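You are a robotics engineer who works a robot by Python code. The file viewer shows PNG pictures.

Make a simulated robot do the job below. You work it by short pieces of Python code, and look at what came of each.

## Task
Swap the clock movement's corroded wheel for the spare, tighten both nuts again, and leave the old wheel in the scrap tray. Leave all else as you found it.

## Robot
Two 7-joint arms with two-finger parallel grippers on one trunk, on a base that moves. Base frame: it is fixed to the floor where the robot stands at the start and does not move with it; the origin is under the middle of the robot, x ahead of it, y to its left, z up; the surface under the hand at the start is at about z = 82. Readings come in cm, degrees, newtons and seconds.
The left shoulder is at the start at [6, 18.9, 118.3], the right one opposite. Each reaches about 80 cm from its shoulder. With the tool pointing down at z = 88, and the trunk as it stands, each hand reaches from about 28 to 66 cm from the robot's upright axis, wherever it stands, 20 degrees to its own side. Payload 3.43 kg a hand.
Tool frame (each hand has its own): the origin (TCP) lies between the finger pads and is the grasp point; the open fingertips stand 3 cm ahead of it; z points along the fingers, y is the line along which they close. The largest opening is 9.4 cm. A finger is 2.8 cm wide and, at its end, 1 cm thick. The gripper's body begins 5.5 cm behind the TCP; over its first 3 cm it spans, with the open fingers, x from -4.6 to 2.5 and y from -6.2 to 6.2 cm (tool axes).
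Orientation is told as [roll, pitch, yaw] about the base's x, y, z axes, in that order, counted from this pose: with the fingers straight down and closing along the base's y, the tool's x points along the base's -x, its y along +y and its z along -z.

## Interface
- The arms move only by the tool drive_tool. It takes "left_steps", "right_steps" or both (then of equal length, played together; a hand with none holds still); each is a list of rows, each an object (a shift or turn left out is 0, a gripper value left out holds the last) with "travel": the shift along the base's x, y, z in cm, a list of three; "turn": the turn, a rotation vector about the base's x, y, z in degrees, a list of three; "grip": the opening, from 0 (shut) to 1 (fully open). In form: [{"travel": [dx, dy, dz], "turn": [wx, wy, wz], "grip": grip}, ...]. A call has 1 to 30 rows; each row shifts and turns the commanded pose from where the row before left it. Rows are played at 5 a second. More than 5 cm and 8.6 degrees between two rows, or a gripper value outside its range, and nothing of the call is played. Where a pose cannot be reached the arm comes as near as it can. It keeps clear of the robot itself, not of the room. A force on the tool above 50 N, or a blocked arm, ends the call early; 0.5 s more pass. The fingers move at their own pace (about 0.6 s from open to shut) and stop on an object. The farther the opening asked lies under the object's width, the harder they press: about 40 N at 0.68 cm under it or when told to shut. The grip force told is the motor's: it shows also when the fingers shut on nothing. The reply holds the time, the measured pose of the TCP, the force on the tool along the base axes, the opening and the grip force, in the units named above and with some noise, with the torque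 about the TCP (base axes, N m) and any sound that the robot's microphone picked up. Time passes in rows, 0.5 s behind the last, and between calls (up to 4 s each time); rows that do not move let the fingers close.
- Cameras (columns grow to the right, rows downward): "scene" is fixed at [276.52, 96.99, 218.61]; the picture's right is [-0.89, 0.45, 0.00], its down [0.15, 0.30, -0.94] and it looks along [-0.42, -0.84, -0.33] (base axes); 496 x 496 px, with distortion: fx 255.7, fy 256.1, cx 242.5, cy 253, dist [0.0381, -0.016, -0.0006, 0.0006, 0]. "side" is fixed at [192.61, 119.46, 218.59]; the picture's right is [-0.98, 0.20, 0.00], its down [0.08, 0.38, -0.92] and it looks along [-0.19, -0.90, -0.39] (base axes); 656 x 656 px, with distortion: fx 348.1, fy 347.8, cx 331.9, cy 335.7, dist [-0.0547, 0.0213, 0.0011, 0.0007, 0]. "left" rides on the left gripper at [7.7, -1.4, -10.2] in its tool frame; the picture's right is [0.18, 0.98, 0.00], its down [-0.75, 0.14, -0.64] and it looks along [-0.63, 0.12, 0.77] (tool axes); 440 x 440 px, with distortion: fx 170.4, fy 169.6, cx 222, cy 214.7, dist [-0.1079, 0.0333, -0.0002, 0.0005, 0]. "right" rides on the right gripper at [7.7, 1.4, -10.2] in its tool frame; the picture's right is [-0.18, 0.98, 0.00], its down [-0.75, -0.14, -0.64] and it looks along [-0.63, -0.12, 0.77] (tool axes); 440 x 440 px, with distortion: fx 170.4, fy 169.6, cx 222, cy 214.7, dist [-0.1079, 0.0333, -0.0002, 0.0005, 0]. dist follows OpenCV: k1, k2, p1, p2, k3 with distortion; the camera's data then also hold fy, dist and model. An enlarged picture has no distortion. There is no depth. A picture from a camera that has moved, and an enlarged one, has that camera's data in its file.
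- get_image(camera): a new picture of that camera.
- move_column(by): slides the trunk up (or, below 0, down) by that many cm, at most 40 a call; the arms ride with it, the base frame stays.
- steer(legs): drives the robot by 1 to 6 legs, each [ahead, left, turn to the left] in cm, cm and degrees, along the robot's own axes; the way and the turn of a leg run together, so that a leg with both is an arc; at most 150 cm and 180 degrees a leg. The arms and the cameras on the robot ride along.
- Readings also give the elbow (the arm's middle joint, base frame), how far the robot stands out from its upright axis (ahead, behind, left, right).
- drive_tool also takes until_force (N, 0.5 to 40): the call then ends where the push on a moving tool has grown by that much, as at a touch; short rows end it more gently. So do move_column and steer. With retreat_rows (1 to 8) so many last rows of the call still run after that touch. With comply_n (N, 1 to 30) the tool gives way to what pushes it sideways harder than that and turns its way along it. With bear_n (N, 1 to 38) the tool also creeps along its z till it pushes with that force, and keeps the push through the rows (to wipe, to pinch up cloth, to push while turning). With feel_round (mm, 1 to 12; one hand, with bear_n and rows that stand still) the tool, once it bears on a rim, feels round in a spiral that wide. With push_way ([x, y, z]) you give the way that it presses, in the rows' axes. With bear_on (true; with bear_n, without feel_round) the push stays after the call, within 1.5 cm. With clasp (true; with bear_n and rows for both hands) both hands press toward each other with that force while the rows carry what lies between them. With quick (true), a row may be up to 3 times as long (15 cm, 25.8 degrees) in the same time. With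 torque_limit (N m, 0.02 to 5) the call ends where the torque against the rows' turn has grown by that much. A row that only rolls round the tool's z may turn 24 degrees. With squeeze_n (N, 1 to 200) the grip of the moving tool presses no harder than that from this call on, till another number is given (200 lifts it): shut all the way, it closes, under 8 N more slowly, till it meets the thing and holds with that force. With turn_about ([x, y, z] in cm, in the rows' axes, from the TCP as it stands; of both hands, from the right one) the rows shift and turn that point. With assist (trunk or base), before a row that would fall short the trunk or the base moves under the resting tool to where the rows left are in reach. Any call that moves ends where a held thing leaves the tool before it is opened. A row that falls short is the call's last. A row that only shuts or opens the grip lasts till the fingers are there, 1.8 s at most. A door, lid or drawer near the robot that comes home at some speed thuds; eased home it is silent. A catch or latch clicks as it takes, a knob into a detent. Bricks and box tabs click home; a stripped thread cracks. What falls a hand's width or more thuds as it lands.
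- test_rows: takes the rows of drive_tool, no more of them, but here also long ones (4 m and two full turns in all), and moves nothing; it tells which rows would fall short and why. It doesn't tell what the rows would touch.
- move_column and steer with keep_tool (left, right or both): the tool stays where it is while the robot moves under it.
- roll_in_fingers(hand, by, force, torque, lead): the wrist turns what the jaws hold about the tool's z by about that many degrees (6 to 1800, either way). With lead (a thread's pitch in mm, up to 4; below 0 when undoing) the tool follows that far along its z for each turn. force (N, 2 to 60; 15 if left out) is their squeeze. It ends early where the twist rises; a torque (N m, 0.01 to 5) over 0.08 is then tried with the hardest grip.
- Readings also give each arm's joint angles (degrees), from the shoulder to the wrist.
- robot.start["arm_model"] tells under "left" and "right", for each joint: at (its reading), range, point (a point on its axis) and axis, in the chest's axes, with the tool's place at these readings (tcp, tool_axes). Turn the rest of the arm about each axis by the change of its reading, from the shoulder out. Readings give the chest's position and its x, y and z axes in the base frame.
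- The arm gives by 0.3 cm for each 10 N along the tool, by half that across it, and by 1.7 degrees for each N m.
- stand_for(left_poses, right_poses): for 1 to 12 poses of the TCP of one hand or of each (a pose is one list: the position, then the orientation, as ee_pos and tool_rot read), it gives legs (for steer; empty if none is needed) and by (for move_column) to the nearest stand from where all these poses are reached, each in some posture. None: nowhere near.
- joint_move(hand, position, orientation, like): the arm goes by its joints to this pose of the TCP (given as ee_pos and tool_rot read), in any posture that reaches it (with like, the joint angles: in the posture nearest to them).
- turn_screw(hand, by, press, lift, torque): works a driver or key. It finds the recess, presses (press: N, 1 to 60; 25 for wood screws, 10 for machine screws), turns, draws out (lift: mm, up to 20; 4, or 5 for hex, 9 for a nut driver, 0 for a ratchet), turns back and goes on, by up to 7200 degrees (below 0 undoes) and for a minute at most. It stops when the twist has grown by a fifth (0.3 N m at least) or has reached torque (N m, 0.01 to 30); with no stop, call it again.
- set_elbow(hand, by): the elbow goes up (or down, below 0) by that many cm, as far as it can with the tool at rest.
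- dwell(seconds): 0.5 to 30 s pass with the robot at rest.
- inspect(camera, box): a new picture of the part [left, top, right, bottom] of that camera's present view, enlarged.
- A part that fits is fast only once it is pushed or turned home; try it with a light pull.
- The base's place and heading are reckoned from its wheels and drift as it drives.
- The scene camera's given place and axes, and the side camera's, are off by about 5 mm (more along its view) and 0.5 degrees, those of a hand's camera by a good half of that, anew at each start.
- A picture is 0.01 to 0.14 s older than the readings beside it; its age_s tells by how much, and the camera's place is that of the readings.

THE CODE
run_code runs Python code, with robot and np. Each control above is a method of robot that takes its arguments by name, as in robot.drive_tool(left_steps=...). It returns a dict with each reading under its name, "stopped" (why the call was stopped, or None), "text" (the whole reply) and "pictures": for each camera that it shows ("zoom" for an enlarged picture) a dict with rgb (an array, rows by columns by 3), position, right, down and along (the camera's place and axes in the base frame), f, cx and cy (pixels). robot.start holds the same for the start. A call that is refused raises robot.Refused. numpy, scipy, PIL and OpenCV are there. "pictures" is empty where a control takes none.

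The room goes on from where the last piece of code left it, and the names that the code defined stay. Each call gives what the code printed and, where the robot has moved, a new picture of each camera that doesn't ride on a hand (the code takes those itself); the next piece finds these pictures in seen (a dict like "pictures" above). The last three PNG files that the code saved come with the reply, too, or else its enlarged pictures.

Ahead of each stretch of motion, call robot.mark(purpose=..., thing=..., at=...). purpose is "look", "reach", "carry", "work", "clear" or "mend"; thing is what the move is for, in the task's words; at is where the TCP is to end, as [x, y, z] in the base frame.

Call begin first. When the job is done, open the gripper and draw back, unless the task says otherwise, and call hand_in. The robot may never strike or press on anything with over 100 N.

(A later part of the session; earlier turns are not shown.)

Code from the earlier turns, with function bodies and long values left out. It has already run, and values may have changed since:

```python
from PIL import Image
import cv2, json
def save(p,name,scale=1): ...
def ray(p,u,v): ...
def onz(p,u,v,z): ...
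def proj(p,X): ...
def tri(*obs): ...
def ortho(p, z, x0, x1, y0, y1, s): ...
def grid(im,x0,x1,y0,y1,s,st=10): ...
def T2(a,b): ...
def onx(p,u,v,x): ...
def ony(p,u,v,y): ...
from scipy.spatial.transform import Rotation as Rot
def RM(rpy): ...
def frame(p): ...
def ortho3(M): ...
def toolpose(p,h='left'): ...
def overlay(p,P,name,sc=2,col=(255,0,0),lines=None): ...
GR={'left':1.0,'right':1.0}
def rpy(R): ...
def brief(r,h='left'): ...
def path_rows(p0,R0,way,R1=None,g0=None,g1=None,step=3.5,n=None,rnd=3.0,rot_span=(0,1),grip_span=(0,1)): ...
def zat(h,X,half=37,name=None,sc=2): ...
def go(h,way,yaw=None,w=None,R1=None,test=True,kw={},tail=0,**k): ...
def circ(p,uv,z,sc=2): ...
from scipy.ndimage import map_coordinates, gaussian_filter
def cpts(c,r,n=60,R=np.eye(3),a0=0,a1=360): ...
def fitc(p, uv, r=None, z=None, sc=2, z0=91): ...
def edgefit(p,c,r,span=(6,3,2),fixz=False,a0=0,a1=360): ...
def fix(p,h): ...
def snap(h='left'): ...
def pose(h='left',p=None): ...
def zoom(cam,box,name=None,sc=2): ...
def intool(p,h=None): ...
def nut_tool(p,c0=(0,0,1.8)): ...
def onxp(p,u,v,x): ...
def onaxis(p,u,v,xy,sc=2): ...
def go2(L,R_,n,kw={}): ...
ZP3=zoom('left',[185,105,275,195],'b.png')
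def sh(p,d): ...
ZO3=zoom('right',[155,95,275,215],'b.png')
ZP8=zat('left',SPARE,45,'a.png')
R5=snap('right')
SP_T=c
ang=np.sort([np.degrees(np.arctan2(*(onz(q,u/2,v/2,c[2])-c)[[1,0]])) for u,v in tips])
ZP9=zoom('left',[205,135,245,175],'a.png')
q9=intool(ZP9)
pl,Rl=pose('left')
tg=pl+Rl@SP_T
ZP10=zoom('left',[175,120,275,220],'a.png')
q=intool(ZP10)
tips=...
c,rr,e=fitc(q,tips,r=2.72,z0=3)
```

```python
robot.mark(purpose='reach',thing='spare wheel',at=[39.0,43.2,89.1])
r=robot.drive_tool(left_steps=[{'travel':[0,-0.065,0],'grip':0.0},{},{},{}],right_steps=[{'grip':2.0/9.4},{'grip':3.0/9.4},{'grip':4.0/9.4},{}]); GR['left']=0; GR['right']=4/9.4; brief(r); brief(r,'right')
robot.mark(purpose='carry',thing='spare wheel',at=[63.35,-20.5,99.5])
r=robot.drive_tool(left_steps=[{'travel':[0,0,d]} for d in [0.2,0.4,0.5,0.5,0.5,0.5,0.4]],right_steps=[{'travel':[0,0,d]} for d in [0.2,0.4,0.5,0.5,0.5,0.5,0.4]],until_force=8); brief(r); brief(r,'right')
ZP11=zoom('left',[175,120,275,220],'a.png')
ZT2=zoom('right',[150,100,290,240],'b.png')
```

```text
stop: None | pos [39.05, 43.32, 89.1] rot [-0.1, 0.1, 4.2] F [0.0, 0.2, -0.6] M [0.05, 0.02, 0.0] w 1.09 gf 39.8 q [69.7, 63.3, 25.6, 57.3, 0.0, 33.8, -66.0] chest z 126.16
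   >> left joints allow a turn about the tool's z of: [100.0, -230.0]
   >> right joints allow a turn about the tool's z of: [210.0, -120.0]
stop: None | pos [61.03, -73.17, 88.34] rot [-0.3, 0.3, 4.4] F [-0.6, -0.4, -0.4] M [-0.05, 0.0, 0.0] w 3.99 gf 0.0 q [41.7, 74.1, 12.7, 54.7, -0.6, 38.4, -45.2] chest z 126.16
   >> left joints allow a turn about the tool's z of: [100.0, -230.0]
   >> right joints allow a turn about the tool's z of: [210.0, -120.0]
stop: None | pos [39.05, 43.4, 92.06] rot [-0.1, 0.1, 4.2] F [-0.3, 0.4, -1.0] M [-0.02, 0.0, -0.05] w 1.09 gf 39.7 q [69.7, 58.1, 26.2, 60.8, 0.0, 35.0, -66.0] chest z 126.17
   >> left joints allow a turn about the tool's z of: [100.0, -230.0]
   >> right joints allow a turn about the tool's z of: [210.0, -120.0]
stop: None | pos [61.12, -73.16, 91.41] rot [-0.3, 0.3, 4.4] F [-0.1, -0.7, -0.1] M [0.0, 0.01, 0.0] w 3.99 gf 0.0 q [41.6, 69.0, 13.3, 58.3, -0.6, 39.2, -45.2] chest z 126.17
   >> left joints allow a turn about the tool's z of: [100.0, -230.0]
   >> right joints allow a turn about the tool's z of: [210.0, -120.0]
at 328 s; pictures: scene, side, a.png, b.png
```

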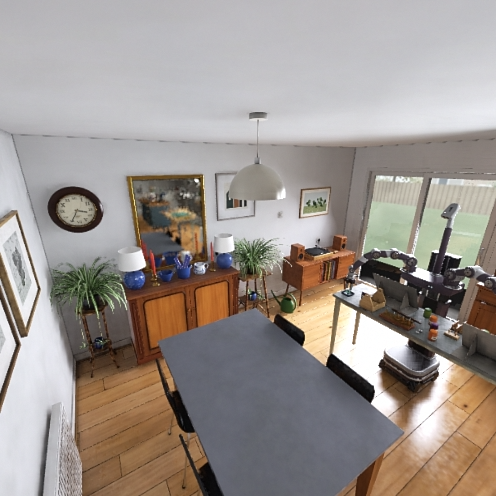

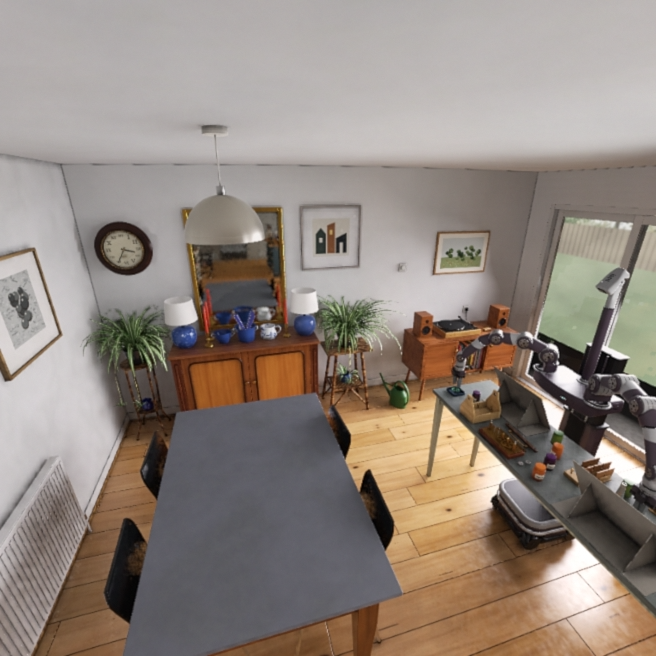

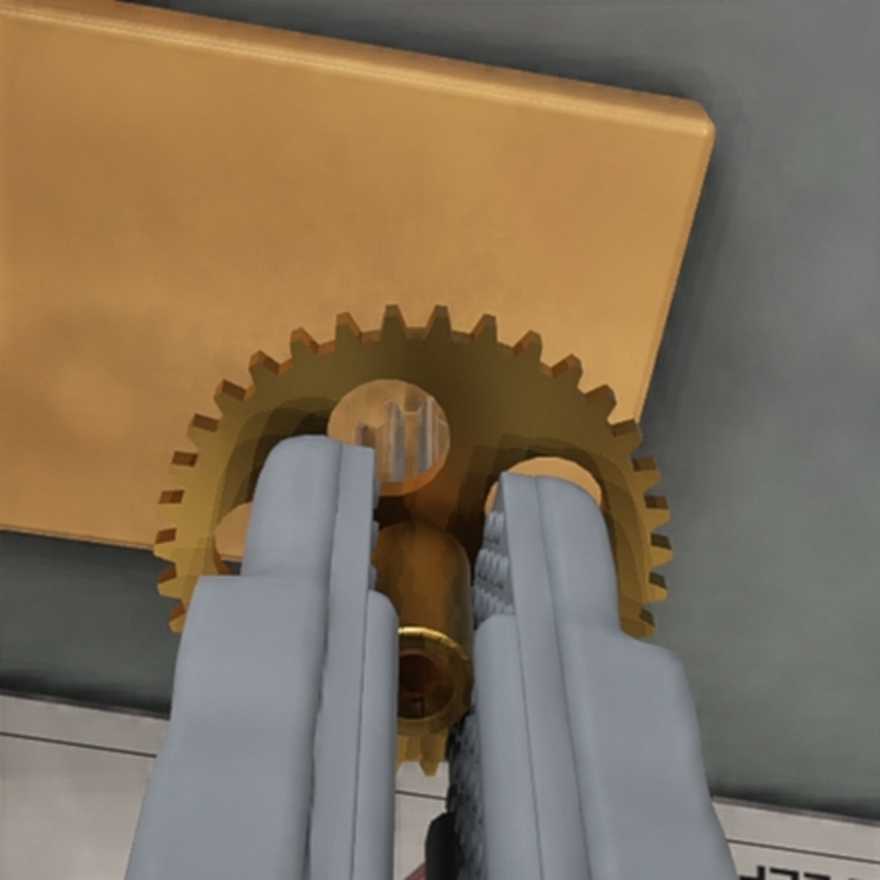

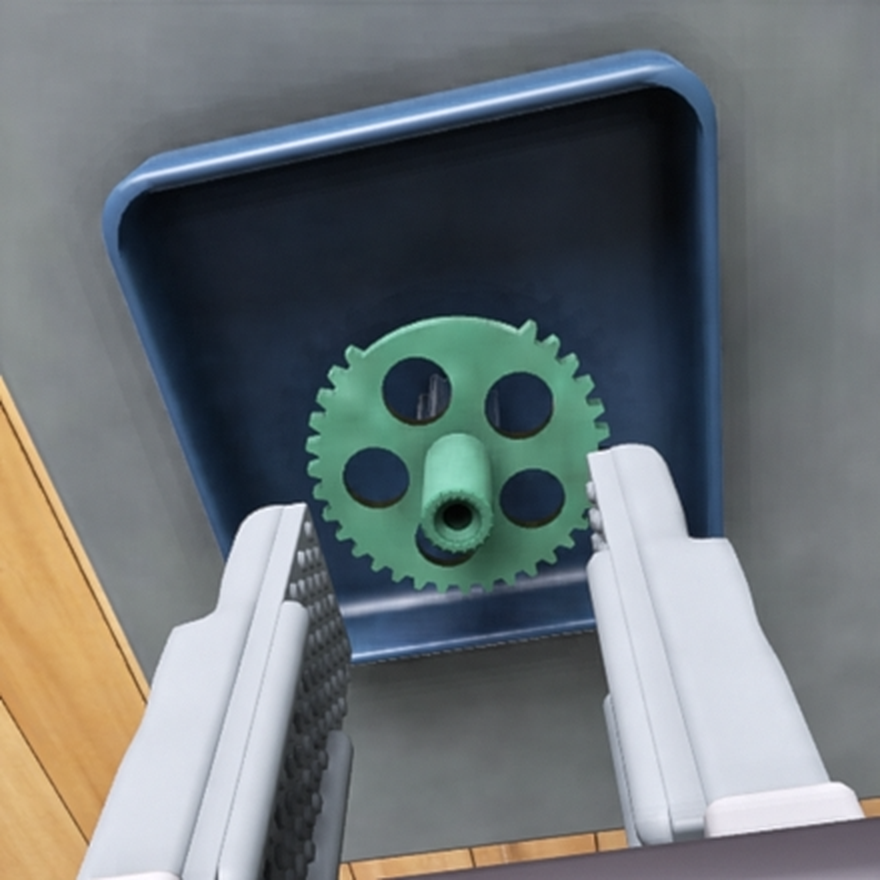

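```python
from scipy.optimize import minimize
def ring(p,c,r,ang,R=np.eye(3)):
    a=np.radians(ang); P=np.array(c)+np.c_[r*np.cos(a),r*np.sin(a),0*a]@R.T
    d=P-p['position']; w=d@p['along']; u=p['cx']+p['f']*(d@p['right'])/w; v=p['cy']+p['f']*(d@p['down'])/w
    g=np.asarray(p['rgb']).astype(float).mean(2); return map_coordinates(g,[v-.5,u-.5],order=1,mode='nearest')
def polar(p,c,r0,r1,name,a0=-180,a1=180,s=4):
    ang=np.arange(a0,a1,1/s); im=np.array([ring(p,c,r,ang) for r in np.linspace(r1,r0,120)]); im=np.clip((im-im.min())/(np.ptp(im))*255,0,255).astype(np.uint8)
    im=cv2.cvtColor(im,cv2.COLOR_GRAY2RGB)
    for a in range(int(np.ceil(a0/10)*10),int(a1),10): x=int((a-a0)*s); cv2.line(im,(x,0),(x,12),(255,0,0),1); cv2.putText(im,str(a),(x+1,24),0,.33,(255,255,0),1)
    return im
# wheel 2 in the right camera's picture
tp=onz(ZO3,730/2,492/2,90.65); print(tp, onz(ZO3,315/2,566/2,90.65))
c2=np.r_[tp[:2],90.65-3.95]
for dz in (-0.3,0,0.3): print(circ(ZO3,[(534,419),(541,373),(559,324),(604,270),(647,242),(697,228),(742,229),(866,387),(867,364),(722,557),(700,564),(543,466)],c2[2]+dz))
Image.fromarray(np.vstack([polar(ZO3,c2,2.6,3.4,None,-180,0,7),polar(ZO3,c2,2.6,3.4,None,0,180,7)])).save('a.png')
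save(ZO3,'b.png',3)
```

```text
[ 63.011 -16.935  90.65 ] [ 63.557 -23.94   90.65 ]
(array([ 63.098, -16.874]), np.float64(3.1381145061141655), np.float64(0.01997865976478103))
(array([ 62.995, -16.915]), np.float64(3.0970680572143268), np.float64(0.019717339460650785))
(array([ 62.893, -16.955]), np.float64(3.05602160831374), np.float64(0.019456019156518182))
at 328 s; pictures: a.png, b.png
```

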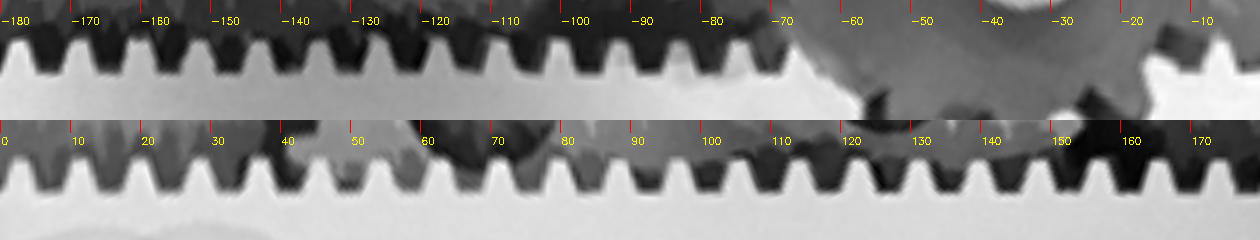

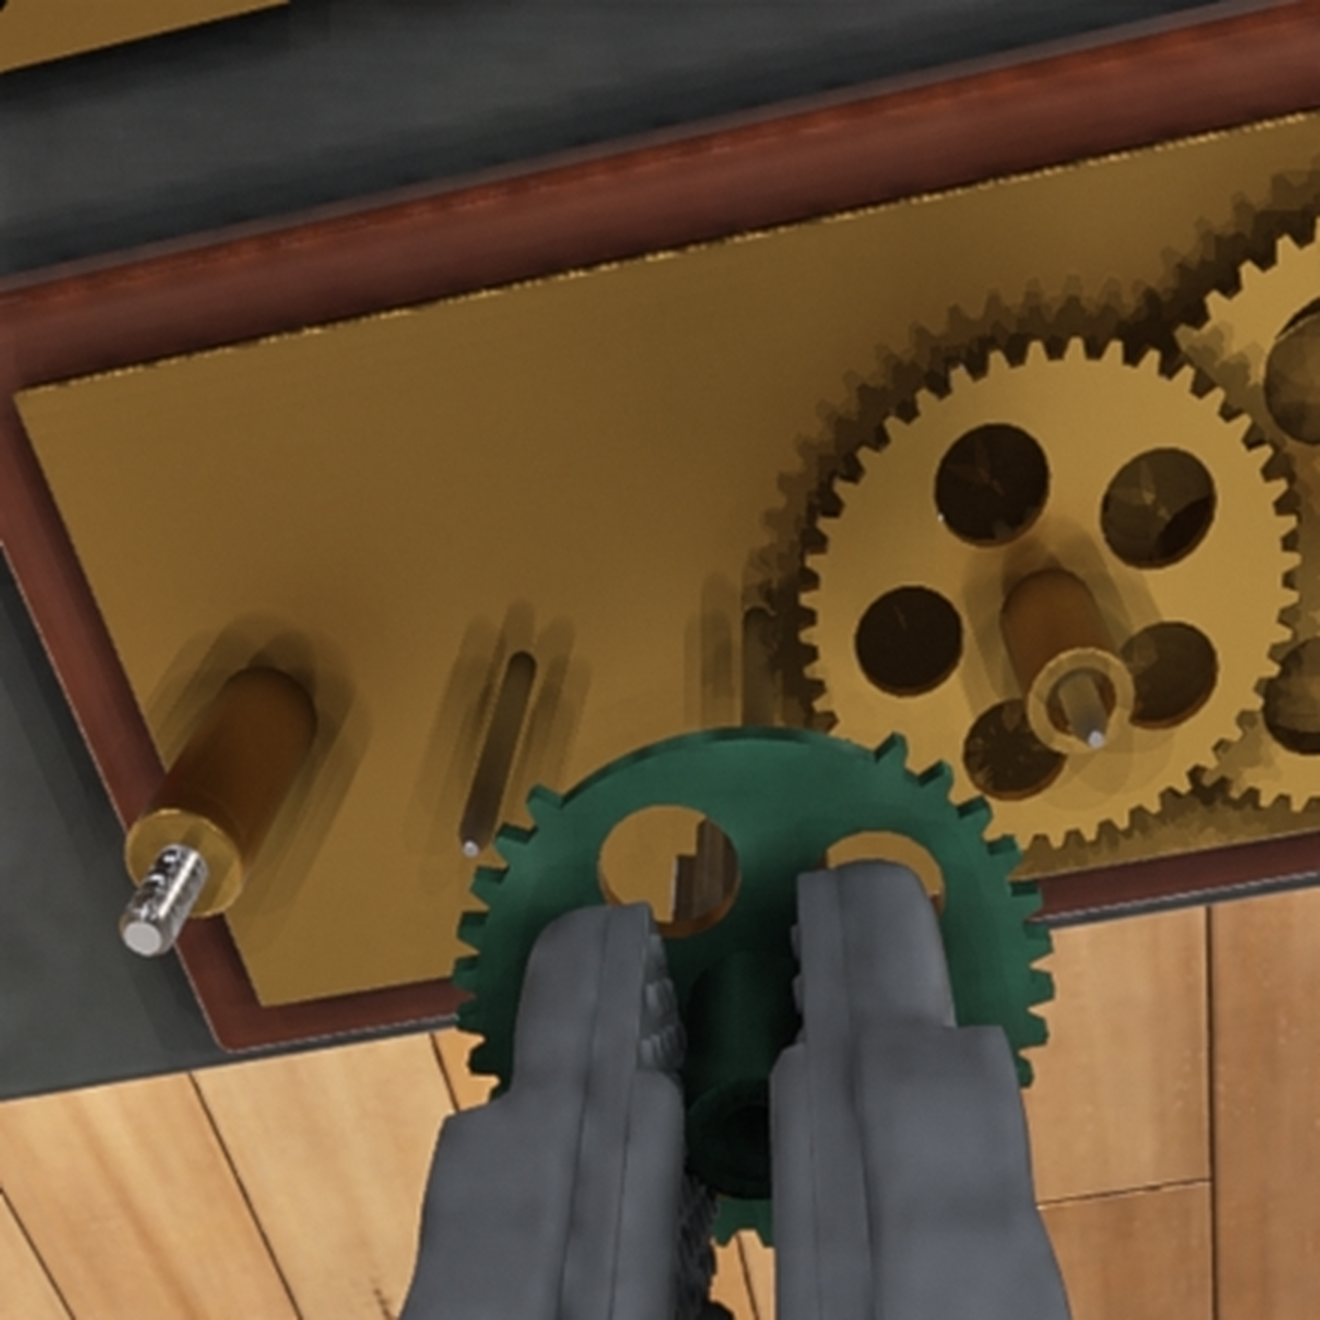

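```python
r=go2(dict(way=[[39.05,43.3,100.5],[43,17,101],[61,-16,101],[63.33,-20.5,99.0]],yaw=-74.1,rnd=5,rot_span=(0.15,1)),
      dict(way=[[60.5,-73,106],[52,-50,113]],yaw=0,w=9.4,rnd=6,trail=6,grip_span=(0.3,1)),26)
ZI1=zoom('left',[165,65,295,195],'a.png')
ZR5=zat('right',[63.3,-19,90],45,'b.png')
```

```text
stop: None | pos [63.44, -20.37, 98.86] rot [-0.2, -0.4, -74.0] F [-0.6, -0.3, -0.9] M [0.03, -0.02, 0.07] w 1.09 gf 40.3 q [-24.6, 41.3, 29.8, 75.1, 0.6, 33.5, -50.3] chest z 126.23
   >> left joints allow a turn about the tool's z of: [120.0, -220.0]
   >> right joints allow a turn about the tool's z of: [190.0, -150.0]
   cam pose [ 63.353 -20.292  98.924] [ -0.098  -0.346 -73.88 ]
stop: None | pos [51.95, -49.67, 112.9] rot [0.6, -0.1, -0.1] F [0.0, 0.0, 0.6] M [0.04, -0.02, 0.0] w 9.4 gf 0.0 q [20.0, 6.0, 24.1, 115.9, 1.1, 34.0, -20.4] chest z 126.23
   >> left joints allow a turn about the tool's z of: [120.0, -220.0]
   >> right joints allow a turn about the tool's z of: [190.0, -150.0]
   cam pose [ 51.892 -49.877 112.871] [ 0.66  -0.195 -0.106]
at 334 s; pictures: scene, side, a.png, b.png
```

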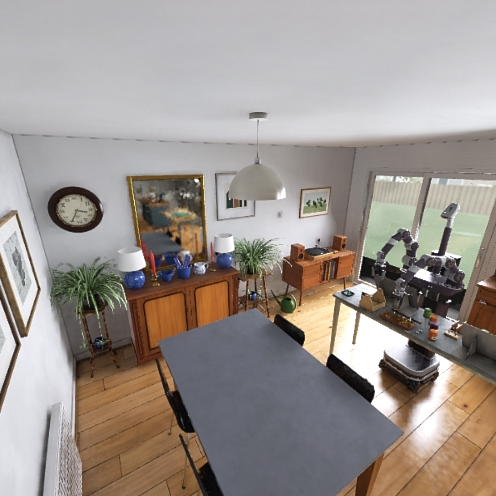

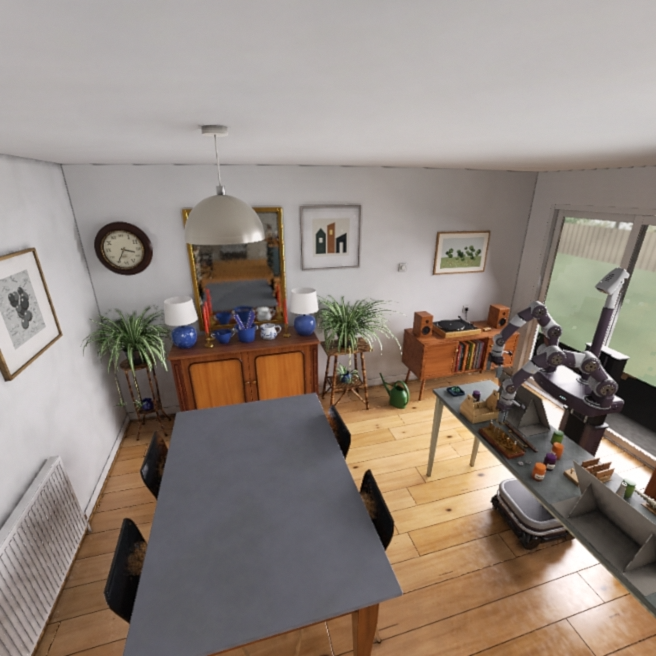

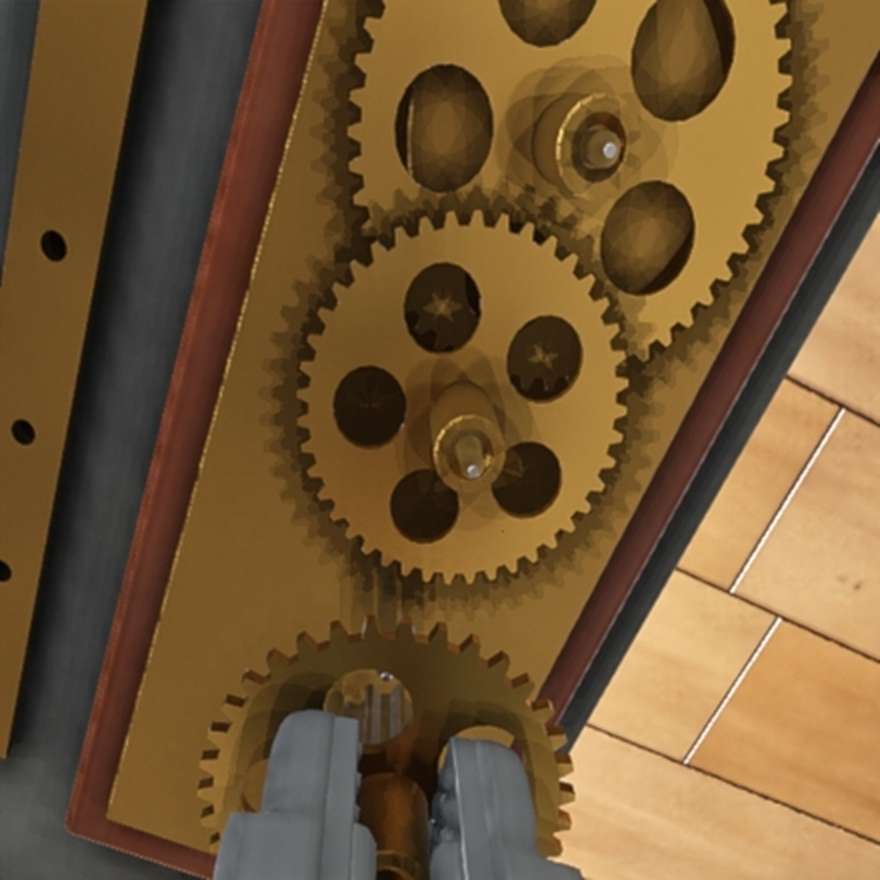

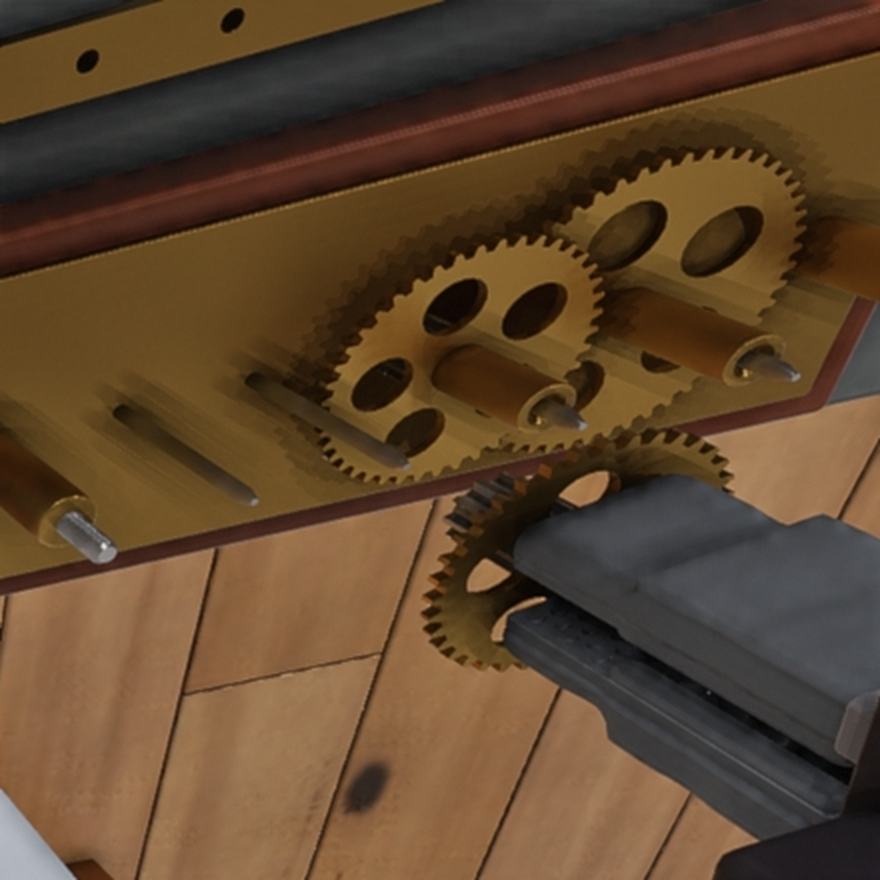

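```python
for z in (90.5,90.65,90.8):
    P=[onz(ZI1,u/2,v/2,z) for u,v in ((609,149),(473,471),(386,677))]; print(z,P,np.linalg.norm(P[0]-P[1]),np.linalg.norm(P[1]-P[2]),P[2]-ZI1['T'])
ZI2=zoom('left',[175,120,275,220],'a.png')
q=intool(ZP11)
tips=[(392,315),(442,315),(489,324),(535,341),(577,368),(613,400),(640,438),(344,323),(298,339),(254,364),(218,395),(189,432),(430,774),(672,559),(156,552)]
c,rr,e=fitc(q,tips,r=2.72,z0=3); print(c,e,onaxis(q,412,680,c)[0]); print(np.sort([np.degrees(np.arctan2(*(onz(q,u/2,v/2,c[2])-c)[[1,0]])) for u,v in tips]))
c2=onz(ZI1,473/2,471/2,90.65)-[0,0,3.9]
Image.fromarray(np.vstack([polar(ZI1,c2,2.6,3.4,None,-180,0,7),polar(ZI1,c2,2.6,3.4,None,0,180,7)])).save('b.png')
print('dir',np.degrees(np.arctan2(*(P[2]-P[0])[[1,0]])))
```

```text
90.5 [array([ 62.779, -12.39 ,  90.5  ]), array([ 63.128, -16.767,  90.5  ]), array([ 63.427, -20.517,  90.5  ])] 4.39084368475454 3.7625020651372547 [ 0.074 -0.225 -8.424]
90.65 [array([ 62.756, -12.398,  90.65 ]), array([ 63.102, -16.74 ,  90.65 ]), array([ 63.399, -20.46 ,  90.65 ])] 4.355398073120974 3.7321288164984177 [ 0.045 -0.168 -8.274]
90.8 [array([ 62.733, -12.406,  90.8  ]), array([ 63.076, -16.713,  90.8  ]), array([ 63.37 , -20.403,  90.8  ])] 4.319952461487416 3.701755567859578 [ 0.017 -0.11  -8.124]
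[-0.017  0.002  3.268] 0.00754488534680975 [-0.019 -0.012  1.196]
[-95.854 -65.628 -55.11  -44.886 -34.369 -24.517 -14.836  -4.955   4.559
  14.482  24.912  35.352  45.877  76.453 165.301]
dir -85.44535418285025
at 334 s; pictures: a.png, b.png
```

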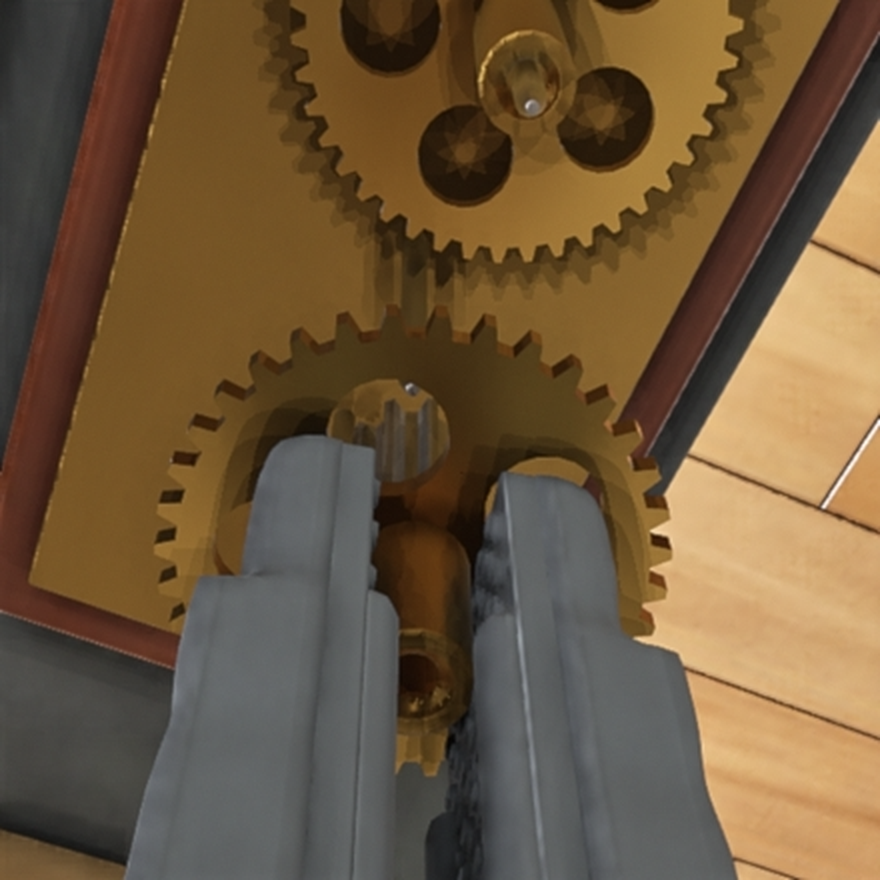

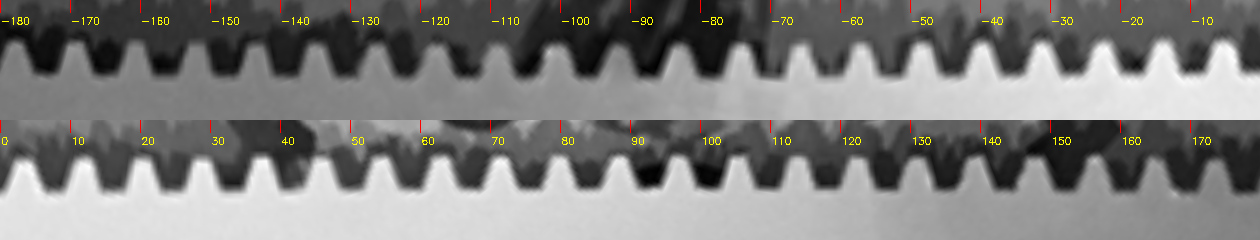

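```python
robot.mark(purpose='carry',thing='spare wheel',at=[63.39,-20.45,90.85])
p0,R0=pose(); rv=Rot.from_matrix(RM([0,0,-73.2])@R0.T).as_rotvec(degrees=True); d=np.array([63.39,-20.45,0])-[p0[0],p0[1],0]; print(d,rv)
rows=[{'travel':list(d/3+[0,0,-z]),'turn':list(rv/3)} for z in (0.3,0.5,0.5)]+[{'travel':[0,0,-0.3]}]*5+[{'travel':[0,0,-0.5]}]*5+[{'travel':[0,0,-0.25]}]*12
r=robot.drive_tool(left_steps=rows,until_force=4); brief(r); print(pose()[0],rpy(pose()[1]))
ZI3=zoom('left',[175,110,285,220],'a.png')
ZR6=zat('right',[63.3,-19,88],45,'b.png')
```

```text
[ 0.037 -0.158  0.   ] [0.36  0.004 0.68 ]
stop: stopped in row 25 (left hand): the force on the tool changed by as much as was asked; the commanded pose now lies on the row's line, as far along as the tool got | pos [63.36, -20.48, 90.79] rot [0.0, 0.1, -73.5] F [-1.6, -1.9, 0.0] M [-0.06, 0.03, -0.01] w 1.09 gf 40.4 q [-24.8, 54.0, 30.7, 67.3, -0.2, 27.9, -48.9] chest z 126.23
   >> left joints allow a turn about the tool's z of: [120.0, -220.0]
   >> stopped in row 25 (left hand): the force on the tool changed by as much as was asked; the commanded pose now lies on the row's line, as far along as the tool got
[ 63.459 -20.433  90.718] [ -0.004   0.164 -73.426]
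at 339 s; pictures: scene, side, a.png, b.png
```

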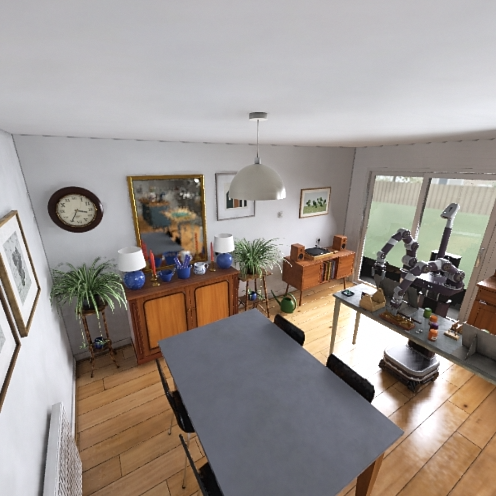

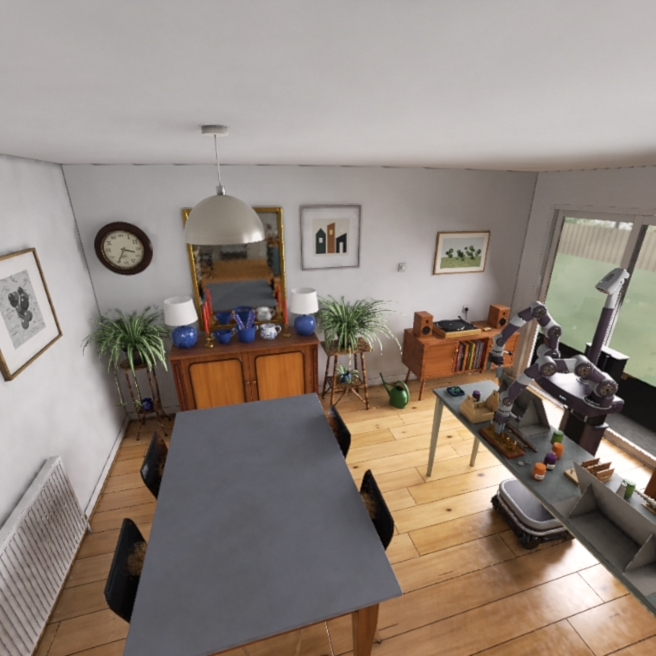

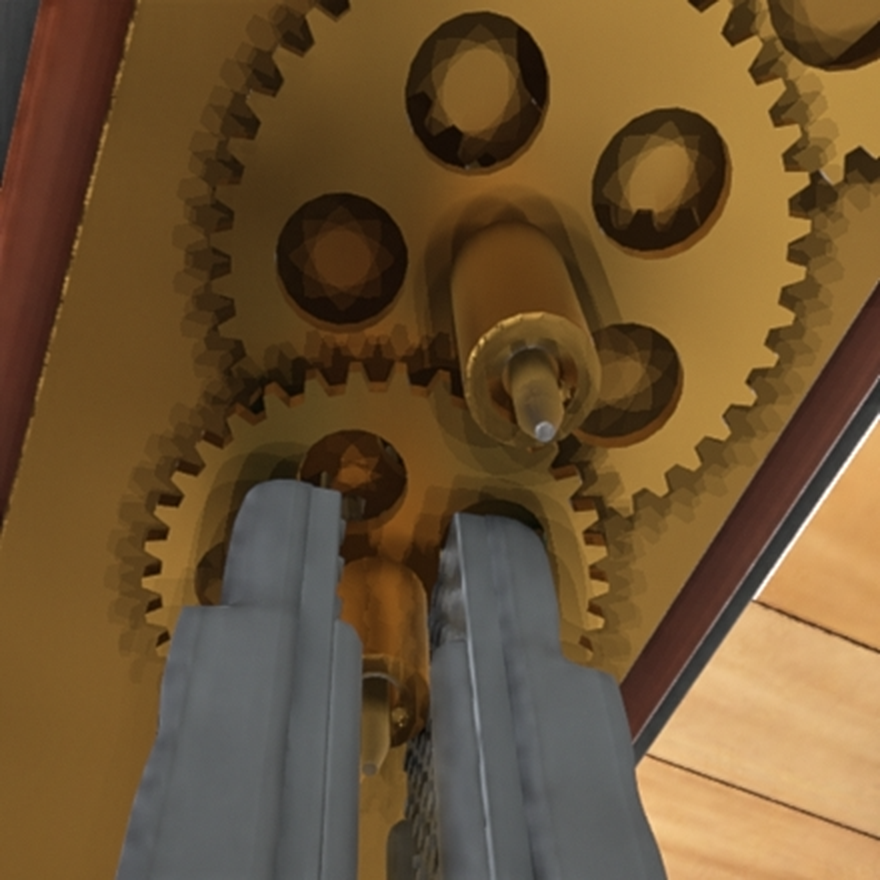

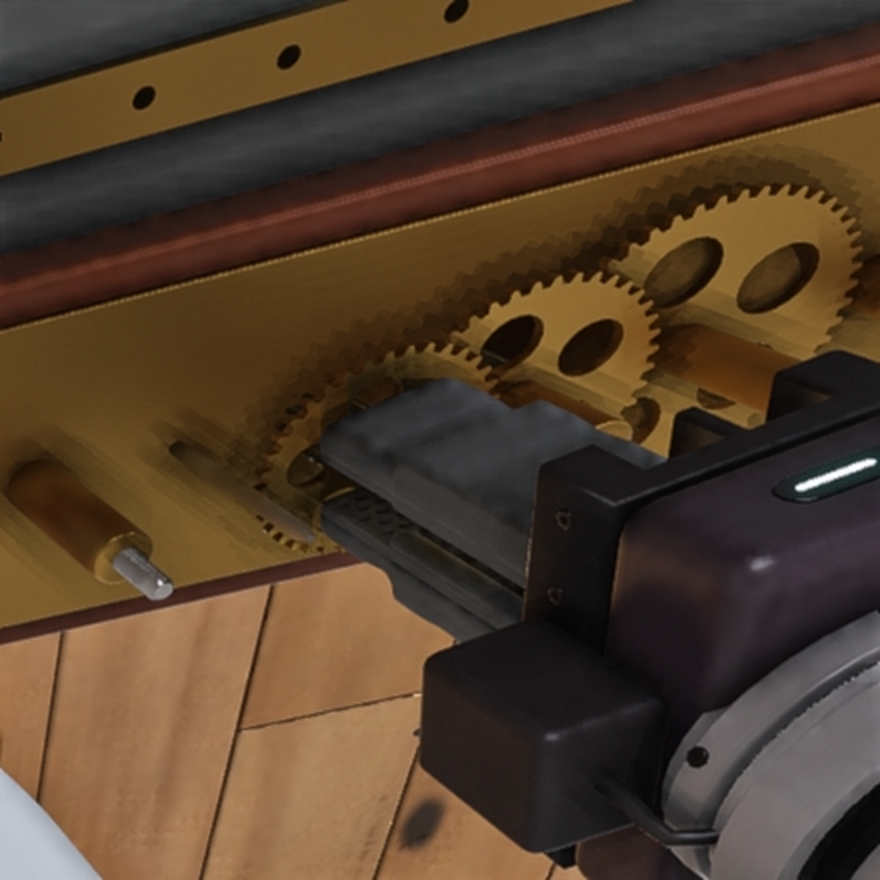

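```python
robot.mark(purpose='clear',thing='spare wheel',at=[63.4,-20.45,90.8])
r=robot.drive_tool(left_steps=[{'grip':2.3/9.4}]); GR['left']=2.3/9.4; brief(r)
ZI4=zoom('left',[175,110,285,220],'a.png')
robot.mark(purpose='reach',thing='small wheel',at=[40.42,29.85,89.7])
p0,_=pose()
r=go('left',[[p0[0],p0[1],98.5],[46,8,98.5],[40.42,29.85,97.5],[40.42,29.85,92.6]],yaw=4.2,rnd=3,n=24,rot_span=(0.15,0.9))
ZQ1=zoom('left',[185,125,265,205],'b.png')
ZR7=zat('right',[63.3,-19,88],45,'c.png')
```

```text
stop: None | pos [63.39, -20.5, 90.8] rot [0.0, 0.2, -73.5] F [0.0, 0.7, -0.5] M [-0.05, -0.01, -0.04] w 2.31 gf 0.2 q [-24.9, 54.0, 30.6, 67.3, -0.2, 28.1, -48.7] chest z 126.23
   >> left joints allow a turn about the tool's z of: [120.0, -220.0]
stop: None | pos [40.45, 29.98, 92.61] rot [0.4, 0.1, 4.3] F [0.5, -0.9, -0.9] M [0.0, 0.0, 0.0] w 2.31 gf 0.2 q [60.3, 38.5, 39.8, 87.5, -1.0, 14.0, -55.4] chest z 126.2
   >> left joints allow a turn about the tool's z of: [110.0, -230.0]
   cam pose [40.299 29.851 92.548] [0.303 0.148 4.421]
at 346 s; pictures: scene, side, a.png, b.png, c.png
```

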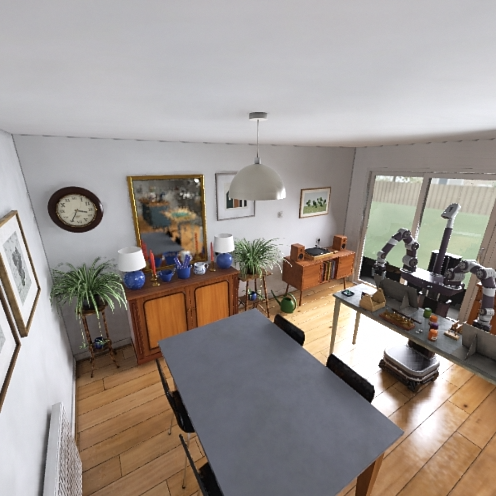

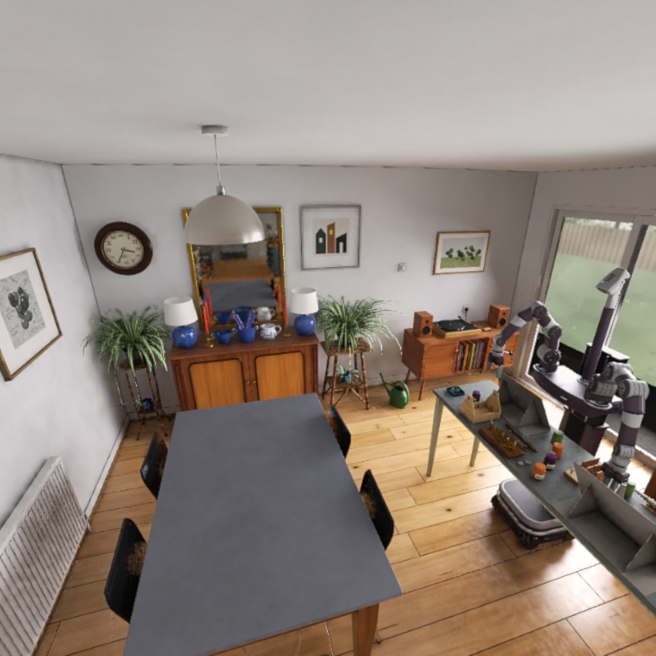

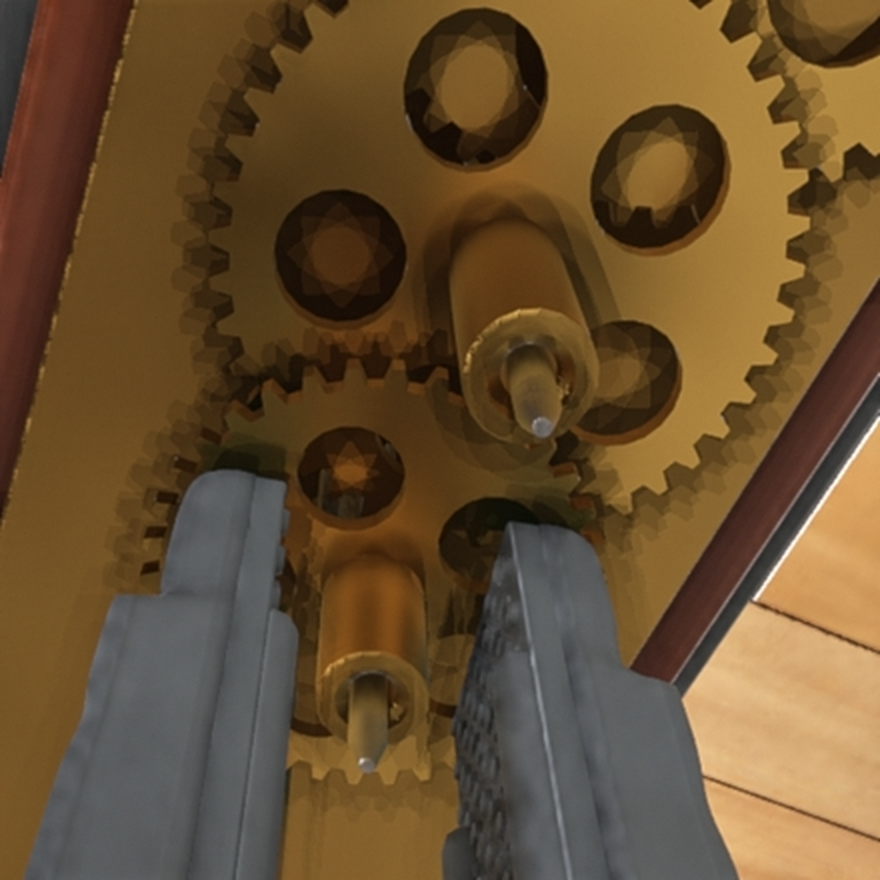

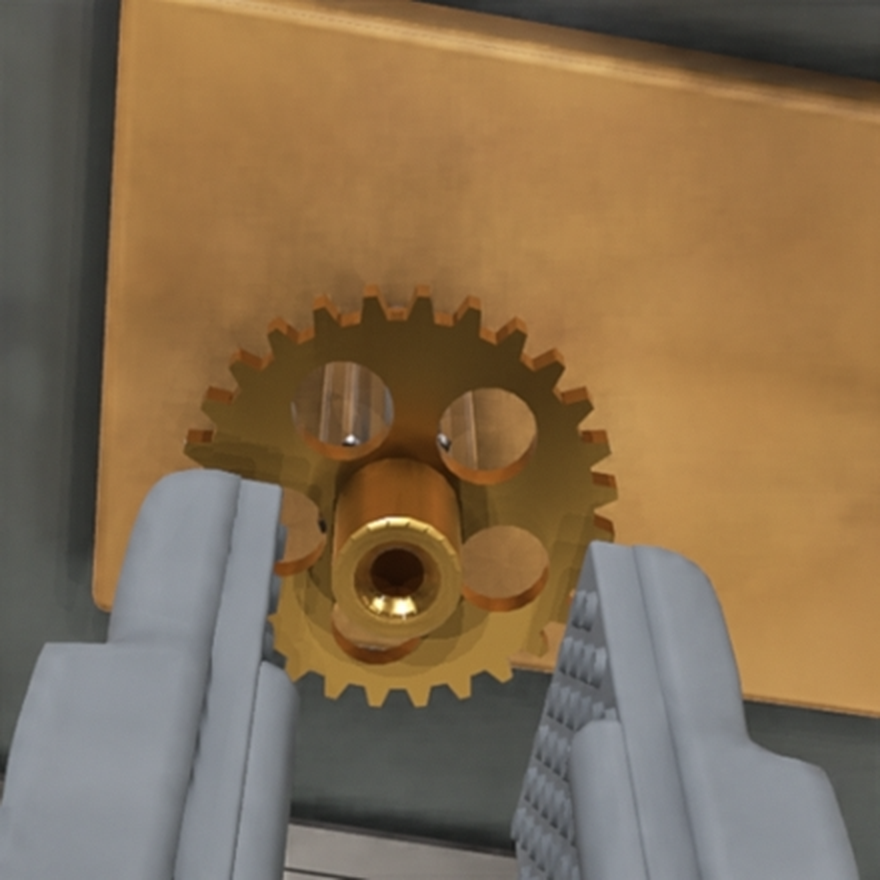

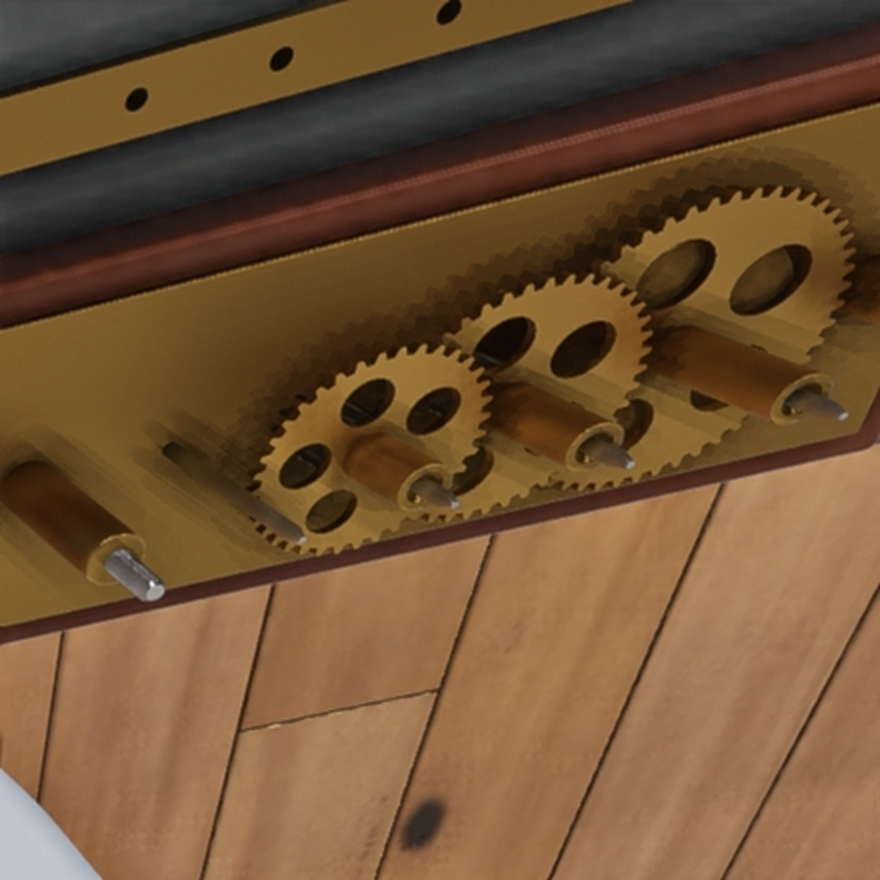

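```python
q=intool(ZQ1)
tips=[(372,296),(423,296),(473,307),(520,331),(561,364),(591,405),(610,450),(617,495),(322,308),(275,331),(235,363),(204,402),(185,446),(331,696),(375,706),(421,706),(464,698),(505,682)]
c,rr,e=fitc(q,tips,r=2.15,z0=6); print(c,e,onaxis(q,398,579,c)[0]); a=np.sort([np.degrees(np.arctan2(*(onz(q,u/2,v/2,c[2])-c)[[1,0]])) for u,v in tips]); print(a,np.diff(a))
tg=ZQ1['T']+ZQ1['R']@c; print(tg)
q=intool(ZP3); cc=np.array([0.03,0.02,6.7]); P=np.array([onz(q,u/2,v/2,6.7)-cc for u,v in ((364,559),(322,573),(404,572))]); print(np.linalg.norm(P[:,:2],axis=1),np.degrees(np.arctan2(P[:,1],P[:,0])))
r=go('left',[[tg[0],tg[1],tg[2]+3.17]],yaw=4.2,n=4)
ZQ2=zoom('left',[185,130,265,210],'a.png')
```

```text
[-0.199 -0.058  6.213] 0.00607276770383497 [-0.198 -0.05   4.925]
[-171.216  -80.794  -67.986  -55.014  -42.01   -29.052  -16.571   -4.297
    8.071   21.052   34.345   47.566   60.672   73.196  138.248  150.677
  163.022  176.002] [90.422 12.808 12.972 13.004 12.957 12.482 12.274 12.368 12.981 13.293
 13.221 13.106 12.524 65.052 12.429 12.346 12.979]
[40.483 29.84  86.334]
[0.724 0.743 0.721] [-11.656 -51.292  26.534]
stop: None | pos [40.53, 29.81, 89.65] rot [0.0, -0.3, 3.9] F [0.5, -0.4, 2.6] M [-0.03, -0.04, -0.01] w 2.31 gf 0.6 q [60.3, 43.9, 40.1, 83.6, 0.9, 12.4, -57.6] chest z 126.21
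   >> left joints allow a turn about the tool's z of: [110.0, -230.0]
   cam pose [40.45  29.927 89.82 ] [-0.032 -0.157  4.056]
at 347 s; pictures: scene, side, a.png
```

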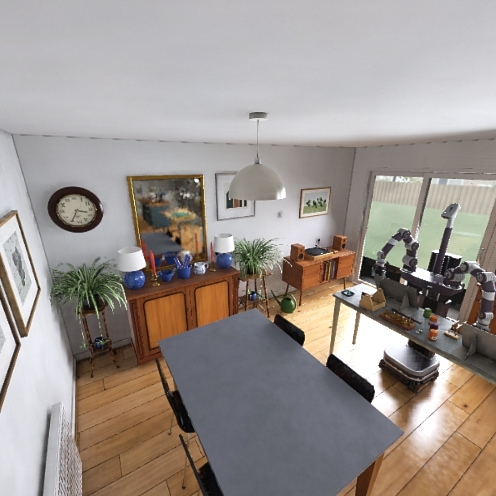

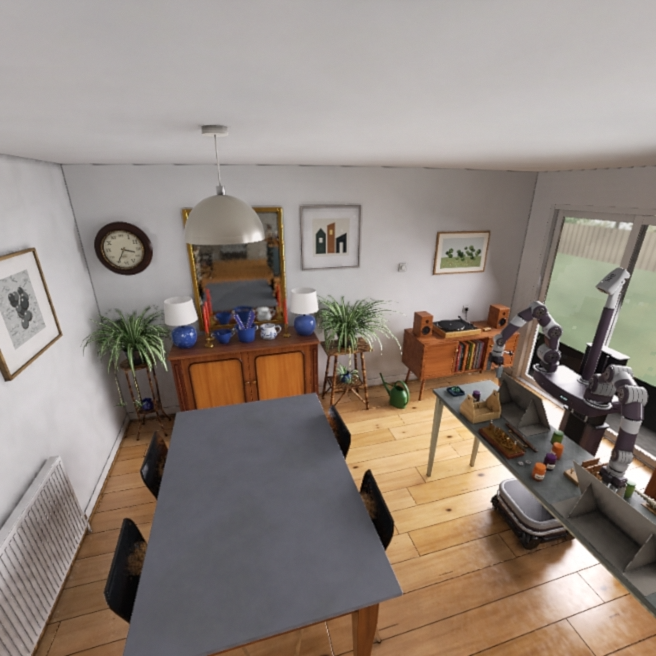

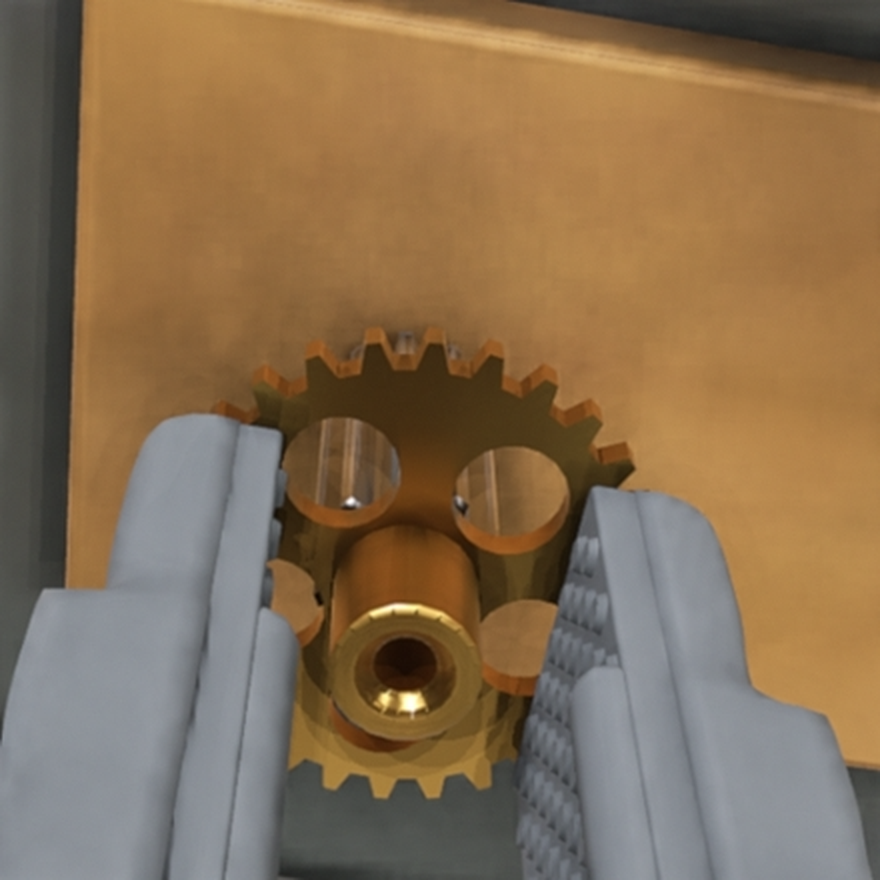

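```python
q=intool(ZQ2)
tips=[(374,343),(434,343),(493,356),(549,383),(597,420),(633,467),(316,355),(262,382),(330,787),(381,797),(433,797),(483,788)]
for z in (3.0,3.15): c,rr,e=fitc(q,tips,z=z); print(c,rr,e,onaxis(q,405,671,c)[0])
c,rr,e=fitc(q,tips,z=3.05); d=ZQ2['R']@c; print(d)
r=robot.drive_tool(left_steps=[{'travel':[d[0],d[1],0.12]},{'grip':0.0},{},{}]); GR['left']=0; brief(r)
robot.mark(purpose='carry',thing='small wheel',at=[63.6,-23.8,91.45])
r=robot.drive_tool(left_steps=[{'travel':[0,0,d]} for d in [0.2,0.4,0.5,0.5,0.5,0.5,0.4]],until_force=8); brief(r)
ZQ3=zoom('left',[185,130,265,210],'a.png')
```

```text
[ 0.194 -0.054  3.   ] 2.1038934048599387 0.006137710232028584 [ 0.195 -0.052  1.755]
[ 0.112 -0.038  3.15 ] 2.1278012844606207 0.006207456939210901 [ 0.112 -0.037  1.891]
[-0.154 -0.061 -3.05 ]
stop: None | pos [40.57, 29.98, 89.65] rot [-0.1, -0.1, 4.0] F [1.3, 0.1, 0.4] M [0.0, -0.02, -0.05] w 1.09 gf 39.9 q [60.4, 43.7, 40.2, 83.8, 1.1, 12.3, -57.8] chest z 126.2
   >> left joints allow a turn about the tool's z of: [110.0, -230.0]
stop: None | pos [40.48, 29.86, 92.67] rot [-0.2, -0.1, 4.0] F [-1.1, 0.0, -0.8] M [0.0, 0.02, 0.01] w 1.09 gf 39.9 q [60.5, 38.4, 39.6, 87.5, 0.8, 14.5, -57.6] chest z 126.2
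   >> left joints allow a turn about the tool's z of: [110.0, -230.0]
at 350 s; pictures: scene, side, a.png
```

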